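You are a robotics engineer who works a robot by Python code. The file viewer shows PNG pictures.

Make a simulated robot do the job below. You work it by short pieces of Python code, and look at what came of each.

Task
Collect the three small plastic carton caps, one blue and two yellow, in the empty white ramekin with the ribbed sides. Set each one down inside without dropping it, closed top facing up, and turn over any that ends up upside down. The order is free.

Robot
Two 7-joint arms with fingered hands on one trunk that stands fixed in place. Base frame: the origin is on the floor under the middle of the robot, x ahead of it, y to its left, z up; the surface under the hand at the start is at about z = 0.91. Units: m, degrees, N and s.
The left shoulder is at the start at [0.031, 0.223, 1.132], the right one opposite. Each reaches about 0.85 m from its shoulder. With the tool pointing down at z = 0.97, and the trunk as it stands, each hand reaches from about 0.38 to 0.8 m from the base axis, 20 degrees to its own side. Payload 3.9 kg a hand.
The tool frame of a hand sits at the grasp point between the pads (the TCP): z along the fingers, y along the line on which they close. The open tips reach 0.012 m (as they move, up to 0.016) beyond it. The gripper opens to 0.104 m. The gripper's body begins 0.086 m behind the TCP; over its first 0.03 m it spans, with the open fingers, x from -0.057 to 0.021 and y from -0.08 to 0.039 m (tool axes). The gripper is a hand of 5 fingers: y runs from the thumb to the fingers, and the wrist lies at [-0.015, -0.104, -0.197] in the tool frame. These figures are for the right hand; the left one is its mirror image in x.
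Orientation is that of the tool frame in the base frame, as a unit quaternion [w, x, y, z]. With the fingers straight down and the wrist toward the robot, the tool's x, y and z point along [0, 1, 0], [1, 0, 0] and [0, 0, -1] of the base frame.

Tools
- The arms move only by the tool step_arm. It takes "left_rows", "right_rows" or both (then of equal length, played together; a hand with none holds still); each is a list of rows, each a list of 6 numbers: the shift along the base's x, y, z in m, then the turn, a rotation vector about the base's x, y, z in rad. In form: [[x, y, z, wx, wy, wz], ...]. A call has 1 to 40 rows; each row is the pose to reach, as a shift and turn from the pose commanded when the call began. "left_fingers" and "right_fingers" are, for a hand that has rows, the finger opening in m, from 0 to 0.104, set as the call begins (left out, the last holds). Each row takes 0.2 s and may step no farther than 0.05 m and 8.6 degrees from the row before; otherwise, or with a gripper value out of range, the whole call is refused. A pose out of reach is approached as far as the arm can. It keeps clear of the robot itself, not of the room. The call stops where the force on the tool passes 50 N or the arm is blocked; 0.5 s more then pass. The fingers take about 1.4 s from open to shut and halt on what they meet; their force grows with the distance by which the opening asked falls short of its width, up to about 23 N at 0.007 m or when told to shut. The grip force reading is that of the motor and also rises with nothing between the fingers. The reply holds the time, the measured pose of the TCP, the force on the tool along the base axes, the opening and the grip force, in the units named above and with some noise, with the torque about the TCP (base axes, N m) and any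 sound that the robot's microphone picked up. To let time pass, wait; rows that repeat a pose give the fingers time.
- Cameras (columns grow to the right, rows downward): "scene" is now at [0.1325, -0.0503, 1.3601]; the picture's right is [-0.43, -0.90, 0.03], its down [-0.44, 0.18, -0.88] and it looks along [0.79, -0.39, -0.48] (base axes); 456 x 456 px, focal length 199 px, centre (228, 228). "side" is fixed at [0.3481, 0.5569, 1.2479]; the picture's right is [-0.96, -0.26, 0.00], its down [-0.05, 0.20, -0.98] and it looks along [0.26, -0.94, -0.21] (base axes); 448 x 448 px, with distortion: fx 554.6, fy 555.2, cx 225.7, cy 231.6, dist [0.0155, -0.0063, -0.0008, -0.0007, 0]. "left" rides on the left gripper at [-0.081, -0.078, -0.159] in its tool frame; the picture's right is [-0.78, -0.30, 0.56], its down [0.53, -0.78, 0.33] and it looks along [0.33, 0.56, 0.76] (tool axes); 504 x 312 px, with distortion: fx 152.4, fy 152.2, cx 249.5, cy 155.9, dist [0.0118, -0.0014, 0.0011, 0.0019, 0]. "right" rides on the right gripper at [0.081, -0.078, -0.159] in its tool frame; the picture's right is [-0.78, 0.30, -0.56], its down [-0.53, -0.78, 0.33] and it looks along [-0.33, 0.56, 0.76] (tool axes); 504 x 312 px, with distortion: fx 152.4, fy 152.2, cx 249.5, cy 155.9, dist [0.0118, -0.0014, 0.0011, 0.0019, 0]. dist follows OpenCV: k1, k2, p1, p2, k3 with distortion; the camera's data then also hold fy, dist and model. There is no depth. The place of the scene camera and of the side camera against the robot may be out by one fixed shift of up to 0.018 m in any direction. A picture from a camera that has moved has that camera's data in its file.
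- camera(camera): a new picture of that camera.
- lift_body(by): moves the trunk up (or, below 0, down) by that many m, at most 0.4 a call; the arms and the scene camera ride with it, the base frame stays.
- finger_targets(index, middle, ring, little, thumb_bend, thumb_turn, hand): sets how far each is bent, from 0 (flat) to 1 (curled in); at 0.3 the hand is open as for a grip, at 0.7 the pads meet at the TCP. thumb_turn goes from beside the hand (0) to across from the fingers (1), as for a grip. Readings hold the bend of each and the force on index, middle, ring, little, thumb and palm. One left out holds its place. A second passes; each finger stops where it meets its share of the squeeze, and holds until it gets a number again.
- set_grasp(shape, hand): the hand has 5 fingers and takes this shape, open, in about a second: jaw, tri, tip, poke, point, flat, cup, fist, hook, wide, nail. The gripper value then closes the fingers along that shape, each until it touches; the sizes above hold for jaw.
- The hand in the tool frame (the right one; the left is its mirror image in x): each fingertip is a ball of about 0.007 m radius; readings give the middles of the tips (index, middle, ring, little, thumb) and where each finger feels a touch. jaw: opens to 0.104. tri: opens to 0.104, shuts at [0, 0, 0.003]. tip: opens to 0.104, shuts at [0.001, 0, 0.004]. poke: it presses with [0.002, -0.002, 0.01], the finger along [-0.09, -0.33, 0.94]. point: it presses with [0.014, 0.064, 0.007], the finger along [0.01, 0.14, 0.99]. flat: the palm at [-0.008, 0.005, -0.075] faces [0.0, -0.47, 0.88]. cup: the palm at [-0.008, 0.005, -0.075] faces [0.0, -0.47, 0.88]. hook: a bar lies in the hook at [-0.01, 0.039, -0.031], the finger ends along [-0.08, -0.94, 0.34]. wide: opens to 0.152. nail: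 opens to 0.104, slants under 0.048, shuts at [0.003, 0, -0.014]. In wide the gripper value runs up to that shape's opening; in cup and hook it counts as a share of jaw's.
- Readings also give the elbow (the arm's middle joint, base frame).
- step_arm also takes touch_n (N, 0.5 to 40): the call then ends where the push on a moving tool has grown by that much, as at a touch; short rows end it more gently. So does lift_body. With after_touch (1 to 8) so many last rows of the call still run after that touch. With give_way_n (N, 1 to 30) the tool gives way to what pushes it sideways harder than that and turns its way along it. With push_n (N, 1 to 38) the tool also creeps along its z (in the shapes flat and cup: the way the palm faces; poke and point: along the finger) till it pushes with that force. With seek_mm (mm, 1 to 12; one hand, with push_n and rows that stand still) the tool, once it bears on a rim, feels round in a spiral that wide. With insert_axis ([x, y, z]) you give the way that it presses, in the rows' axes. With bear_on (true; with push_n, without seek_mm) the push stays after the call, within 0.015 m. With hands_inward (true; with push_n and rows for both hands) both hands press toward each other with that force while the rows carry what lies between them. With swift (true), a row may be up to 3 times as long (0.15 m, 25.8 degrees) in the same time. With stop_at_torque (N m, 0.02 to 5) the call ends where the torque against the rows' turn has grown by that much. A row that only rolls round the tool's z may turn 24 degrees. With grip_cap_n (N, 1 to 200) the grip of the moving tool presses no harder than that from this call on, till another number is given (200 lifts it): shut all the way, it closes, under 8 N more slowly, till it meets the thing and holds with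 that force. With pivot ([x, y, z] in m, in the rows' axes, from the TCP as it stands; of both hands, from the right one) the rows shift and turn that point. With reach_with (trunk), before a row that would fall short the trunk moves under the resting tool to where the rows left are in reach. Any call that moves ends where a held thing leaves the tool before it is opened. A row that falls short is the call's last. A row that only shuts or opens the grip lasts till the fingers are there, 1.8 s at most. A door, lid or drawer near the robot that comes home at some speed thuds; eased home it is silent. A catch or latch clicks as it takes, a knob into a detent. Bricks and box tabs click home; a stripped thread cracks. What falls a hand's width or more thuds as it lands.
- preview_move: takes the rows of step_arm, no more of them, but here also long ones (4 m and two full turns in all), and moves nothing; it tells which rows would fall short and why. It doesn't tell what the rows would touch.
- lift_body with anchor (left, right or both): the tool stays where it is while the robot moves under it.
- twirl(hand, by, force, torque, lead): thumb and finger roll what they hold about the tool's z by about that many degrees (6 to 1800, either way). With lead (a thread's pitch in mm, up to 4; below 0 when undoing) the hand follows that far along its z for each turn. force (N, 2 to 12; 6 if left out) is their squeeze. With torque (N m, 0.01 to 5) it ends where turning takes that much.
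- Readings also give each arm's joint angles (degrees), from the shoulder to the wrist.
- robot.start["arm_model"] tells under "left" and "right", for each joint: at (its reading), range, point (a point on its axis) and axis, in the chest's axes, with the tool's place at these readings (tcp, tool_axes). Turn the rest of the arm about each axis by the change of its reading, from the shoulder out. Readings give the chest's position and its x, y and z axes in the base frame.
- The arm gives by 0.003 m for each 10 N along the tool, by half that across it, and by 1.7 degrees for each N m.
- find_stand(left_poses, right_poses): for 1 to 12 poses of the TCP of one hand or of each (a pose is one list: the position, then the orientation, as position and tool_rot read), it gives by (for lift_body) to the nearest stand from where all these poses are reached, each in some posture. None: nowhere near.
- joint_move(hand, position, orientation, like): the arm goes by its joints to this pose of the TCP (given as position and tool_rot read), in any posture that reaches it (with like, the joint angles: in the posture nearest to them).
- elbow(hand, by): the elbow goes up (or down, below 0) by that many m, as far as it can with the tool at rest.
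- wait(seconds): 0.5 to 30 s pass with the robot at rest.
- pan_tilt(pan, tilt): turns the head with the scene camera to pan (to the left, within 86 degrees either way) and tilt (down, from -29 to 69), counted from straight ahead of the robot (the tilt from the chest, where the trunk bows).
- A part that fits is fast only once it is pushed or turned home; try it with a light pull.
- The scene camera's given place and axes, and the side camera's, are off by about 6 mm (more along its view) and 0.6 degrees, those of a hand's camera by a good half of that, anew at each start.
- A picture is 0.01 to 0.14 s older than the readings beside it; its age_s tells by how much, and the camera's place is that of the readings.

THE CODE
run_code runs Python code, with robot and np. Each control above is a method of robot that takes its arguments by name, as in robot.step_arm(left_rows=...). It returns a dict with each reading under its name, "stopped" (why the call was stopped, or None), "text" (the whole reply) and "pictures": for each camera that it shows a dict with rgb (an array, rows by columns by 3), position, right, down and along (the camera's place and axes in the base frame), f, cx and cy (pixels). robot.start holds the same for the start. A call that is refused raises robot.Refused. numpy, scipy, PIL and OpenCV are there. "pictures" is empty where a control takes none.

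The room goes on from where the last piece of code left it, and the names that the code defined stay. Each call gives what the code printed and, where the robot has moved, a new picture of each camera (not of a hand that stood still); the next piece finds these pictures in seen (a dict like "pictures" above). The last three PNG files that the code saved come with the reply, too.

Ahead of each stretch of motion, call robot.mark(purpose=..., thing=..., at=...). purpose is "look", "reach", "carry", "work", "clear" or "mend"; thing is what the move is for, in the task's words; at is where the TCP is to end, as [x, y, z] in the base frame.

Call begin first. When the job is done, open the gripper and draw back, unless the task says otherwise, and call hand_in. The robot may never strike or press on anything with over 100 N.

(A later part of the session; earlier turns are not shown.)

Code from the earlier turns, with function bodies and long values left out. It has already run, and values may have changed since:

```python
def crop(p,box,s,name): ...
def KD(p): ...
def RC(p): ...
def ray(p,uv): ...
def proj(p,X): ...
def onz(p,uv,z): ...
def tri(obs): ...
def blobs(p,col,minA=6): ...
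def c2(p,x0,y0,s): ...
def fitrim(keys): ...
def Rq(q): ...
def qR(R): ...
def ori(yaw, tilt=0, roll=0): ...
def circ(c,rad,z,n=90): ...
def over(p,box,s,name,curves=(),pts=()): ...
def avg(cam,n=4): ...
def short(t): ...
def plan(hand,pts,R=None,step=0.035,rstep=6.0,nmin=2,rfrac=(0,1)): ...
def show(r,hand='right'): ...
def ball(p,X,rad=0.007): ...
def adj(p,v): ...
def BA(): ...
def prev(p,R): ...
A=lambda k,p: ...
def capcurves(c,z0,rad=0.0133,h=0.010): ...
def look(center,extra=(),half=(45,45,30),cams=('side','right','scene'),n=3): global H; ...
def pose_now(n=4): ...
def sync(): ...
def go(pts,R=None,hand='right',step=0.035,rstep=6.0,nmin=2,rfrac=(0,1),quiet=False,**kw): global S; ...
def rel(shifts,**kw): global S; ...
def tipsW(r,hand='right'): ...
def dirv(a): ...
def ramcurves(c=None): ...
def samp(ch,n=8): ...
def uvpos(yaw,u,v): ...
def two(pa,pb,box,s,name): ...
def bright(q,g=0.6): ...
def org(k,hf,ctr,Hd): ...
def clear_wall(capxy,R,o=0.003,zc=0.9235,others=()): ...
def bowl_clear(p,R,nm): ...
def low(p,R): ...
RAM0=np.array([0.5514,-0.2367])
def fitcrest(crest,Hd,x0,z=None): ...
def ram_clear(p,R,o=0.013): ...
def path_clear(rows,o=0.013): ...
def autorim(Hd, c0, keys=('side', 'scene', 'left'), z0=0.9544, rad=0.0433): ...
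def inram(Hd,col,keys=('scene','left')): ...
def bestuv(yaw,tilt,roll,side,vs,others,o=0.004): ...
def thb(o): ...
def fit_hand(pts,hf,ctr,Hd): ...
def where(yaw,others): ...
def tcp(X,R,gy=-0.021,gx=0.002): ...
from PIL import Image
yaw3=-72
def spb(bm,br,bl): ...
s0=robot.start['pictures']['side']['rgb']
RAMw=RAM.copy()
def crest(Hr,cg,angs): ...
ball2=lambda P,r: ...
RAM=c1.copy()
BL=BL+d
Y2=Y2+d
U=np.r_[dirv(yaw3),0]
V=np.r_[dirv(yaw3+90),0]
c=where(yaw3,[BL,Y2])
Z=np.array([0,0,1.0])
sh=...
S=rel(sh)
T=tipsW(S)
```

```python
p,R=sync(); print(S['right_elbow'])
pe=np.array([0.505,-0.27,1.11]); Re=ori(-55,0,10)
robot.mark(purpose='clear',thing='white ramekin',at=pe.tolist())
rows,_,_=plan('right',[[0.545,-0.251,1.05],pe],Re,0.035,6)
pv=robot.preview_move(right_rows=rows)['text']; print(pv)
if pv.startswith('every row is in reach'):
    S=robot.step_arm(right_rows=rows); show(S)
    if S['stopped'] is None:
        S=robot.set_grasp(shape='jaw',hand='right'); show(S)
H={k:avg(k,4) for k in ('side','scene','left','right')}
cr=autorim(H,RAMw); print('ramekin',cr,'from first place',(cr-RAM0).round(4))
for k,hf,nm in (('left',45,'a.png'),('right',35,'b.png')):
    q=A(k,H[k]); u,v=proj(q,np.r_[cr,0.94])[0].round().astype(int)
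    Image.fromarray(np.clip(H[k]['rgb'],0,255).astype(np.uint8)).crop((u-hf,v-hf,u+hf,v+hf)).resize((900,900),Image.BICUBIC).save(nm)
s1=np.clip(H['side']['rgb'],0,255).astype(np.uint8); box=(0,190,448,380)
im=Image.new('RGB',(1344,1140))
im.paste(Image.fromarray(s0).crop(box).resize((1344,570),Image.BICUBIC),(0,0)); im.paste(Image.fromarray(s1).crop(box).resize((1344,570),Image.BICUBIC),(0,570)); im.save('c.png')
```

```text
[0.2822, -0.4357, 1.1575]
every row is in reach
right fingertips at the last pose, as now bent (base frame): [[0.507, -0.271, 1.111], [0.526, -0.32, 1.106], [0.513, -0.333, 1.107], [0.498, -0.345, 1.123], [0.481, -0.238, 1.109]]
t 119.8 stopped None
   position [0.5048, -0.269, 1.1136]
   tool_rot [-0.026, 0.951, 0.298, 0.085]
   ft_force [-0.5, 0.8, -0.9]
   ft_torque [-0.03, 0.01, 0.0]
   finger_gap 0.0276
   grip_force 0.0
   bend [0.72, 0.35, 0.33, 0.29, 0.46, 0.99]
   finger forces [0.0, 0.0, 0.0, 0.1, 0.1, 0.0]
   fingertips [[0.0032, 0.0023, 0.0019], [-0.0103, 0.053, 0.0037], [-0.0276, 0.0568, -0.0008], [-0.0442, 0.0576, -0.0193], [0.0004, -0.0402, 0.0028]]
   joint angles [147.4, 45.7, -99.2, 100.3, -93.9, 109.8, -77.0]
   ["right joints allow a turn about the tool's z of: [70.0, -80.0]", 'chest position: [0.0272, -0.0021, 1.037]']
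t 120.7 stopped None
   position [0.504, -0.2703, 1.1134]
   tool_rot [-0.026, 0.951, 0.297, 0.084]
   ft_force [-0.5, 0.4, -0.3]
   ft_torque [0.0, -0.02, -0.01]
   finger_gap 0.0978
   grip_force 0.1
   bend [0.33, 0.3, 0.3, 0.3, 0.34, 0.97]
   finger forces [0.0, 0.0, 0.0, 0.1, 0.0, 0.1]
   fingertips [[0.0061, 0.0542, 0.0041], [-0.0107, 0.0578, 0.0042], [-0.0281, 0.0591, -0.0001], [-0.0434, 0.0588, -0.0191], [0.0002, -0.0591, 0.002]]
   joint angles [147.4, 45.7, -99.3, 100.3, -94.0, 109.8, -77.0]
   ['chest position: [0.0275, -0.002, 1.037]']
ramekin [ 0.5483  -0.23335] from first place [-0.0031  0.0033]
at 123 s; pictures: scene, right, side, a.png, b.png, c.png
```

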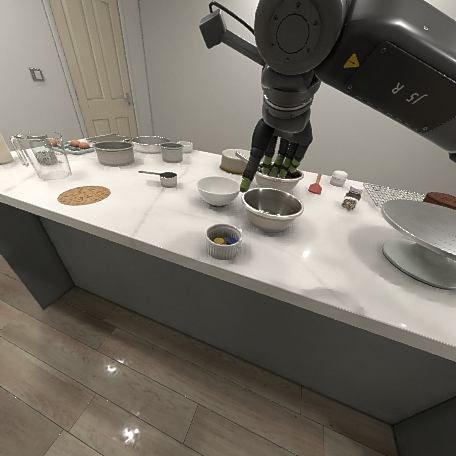

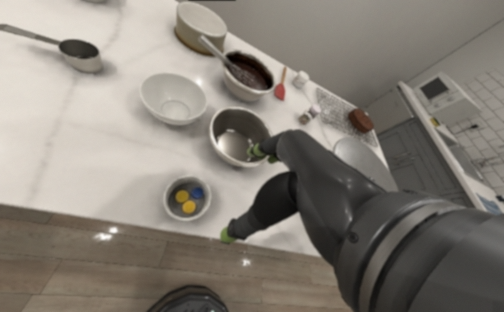

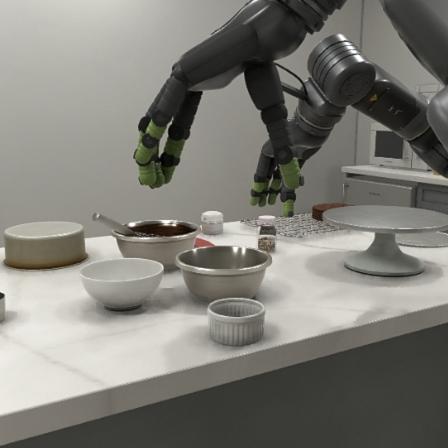

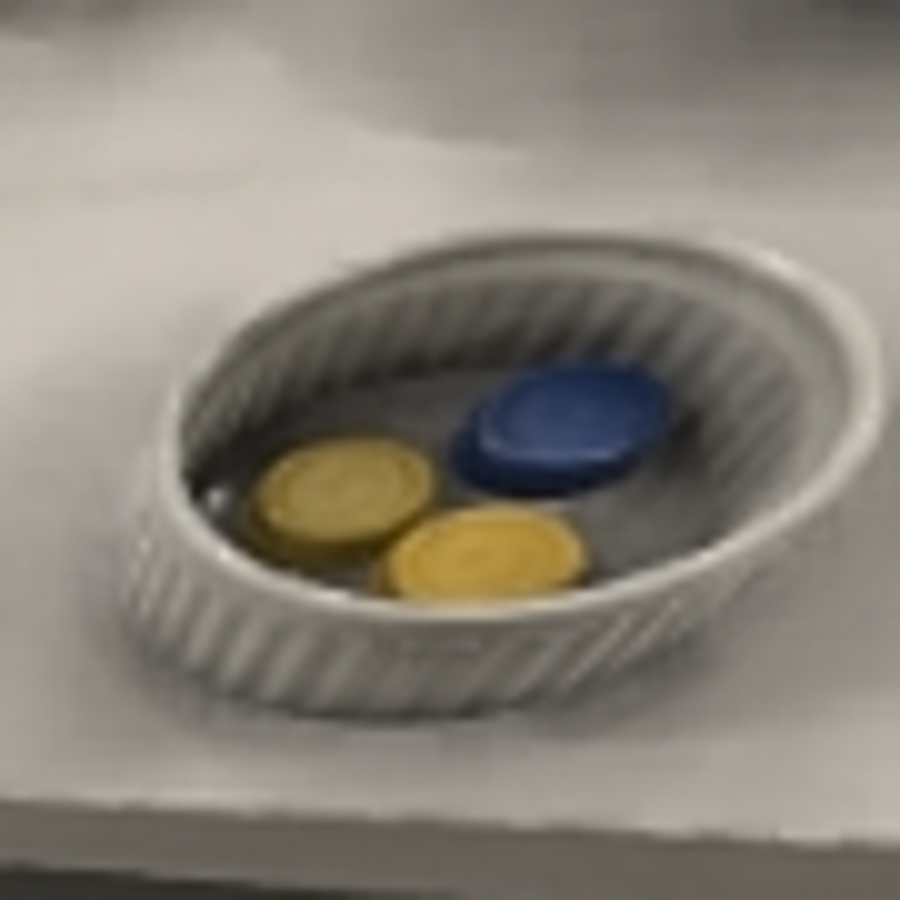

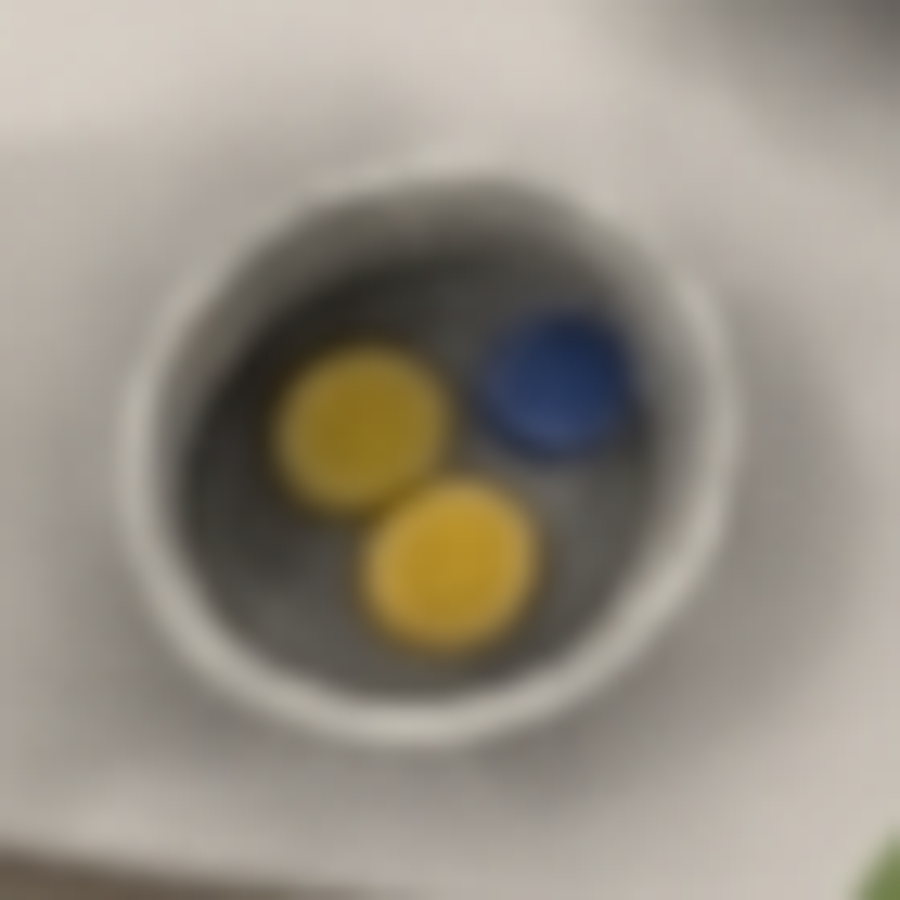

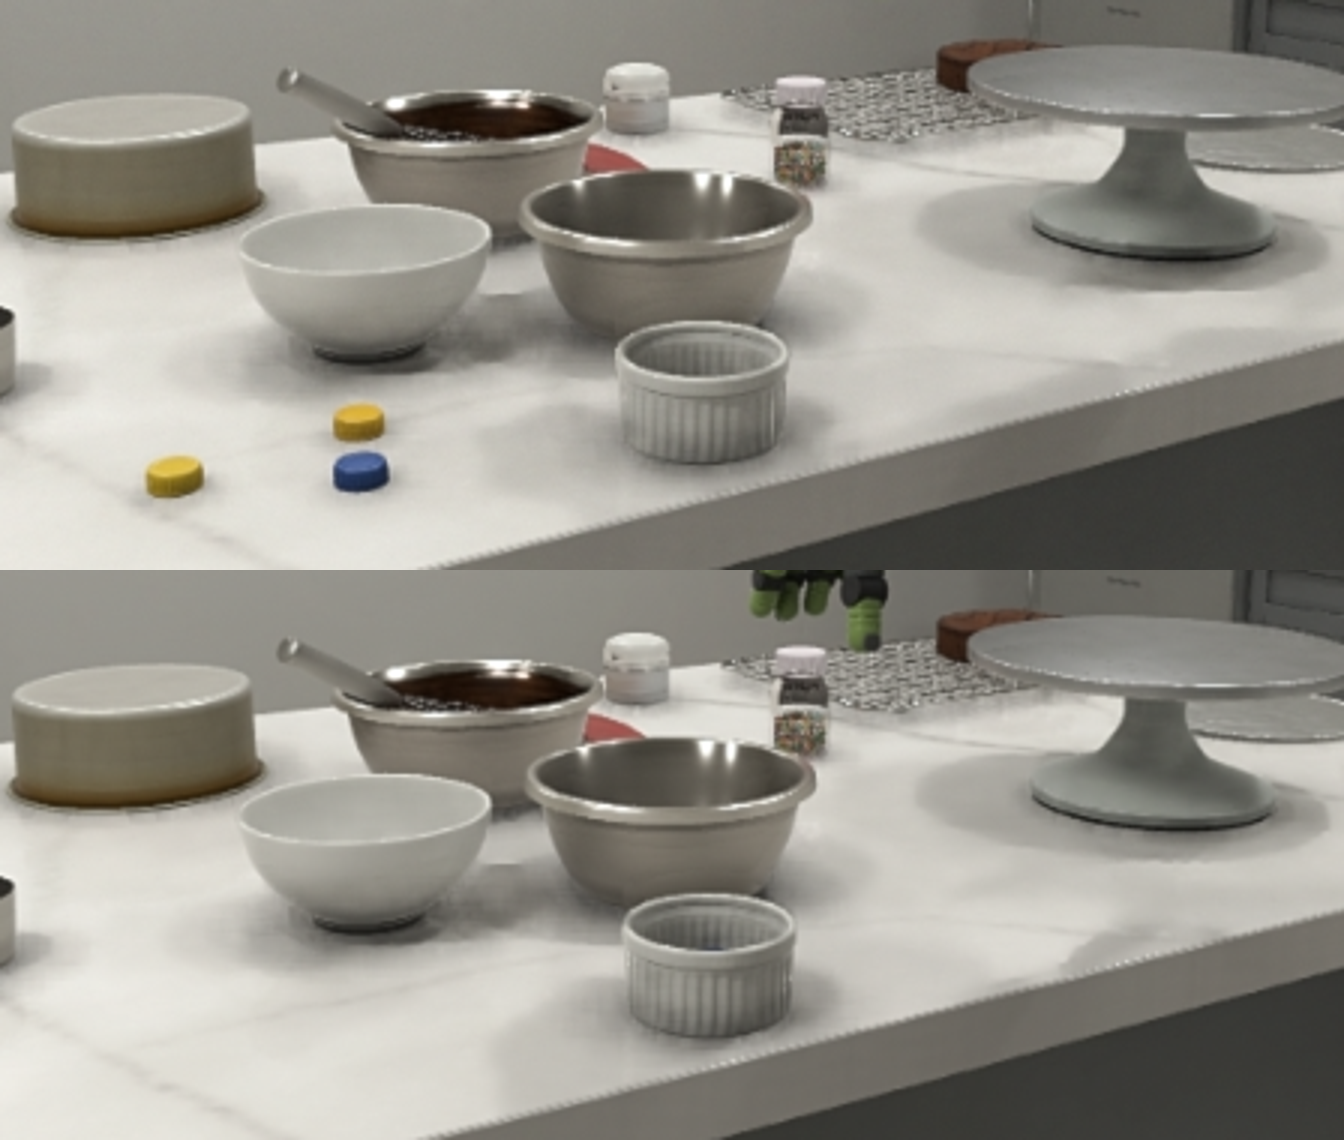

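Request:
hand_in()

```text
Handed in.
```

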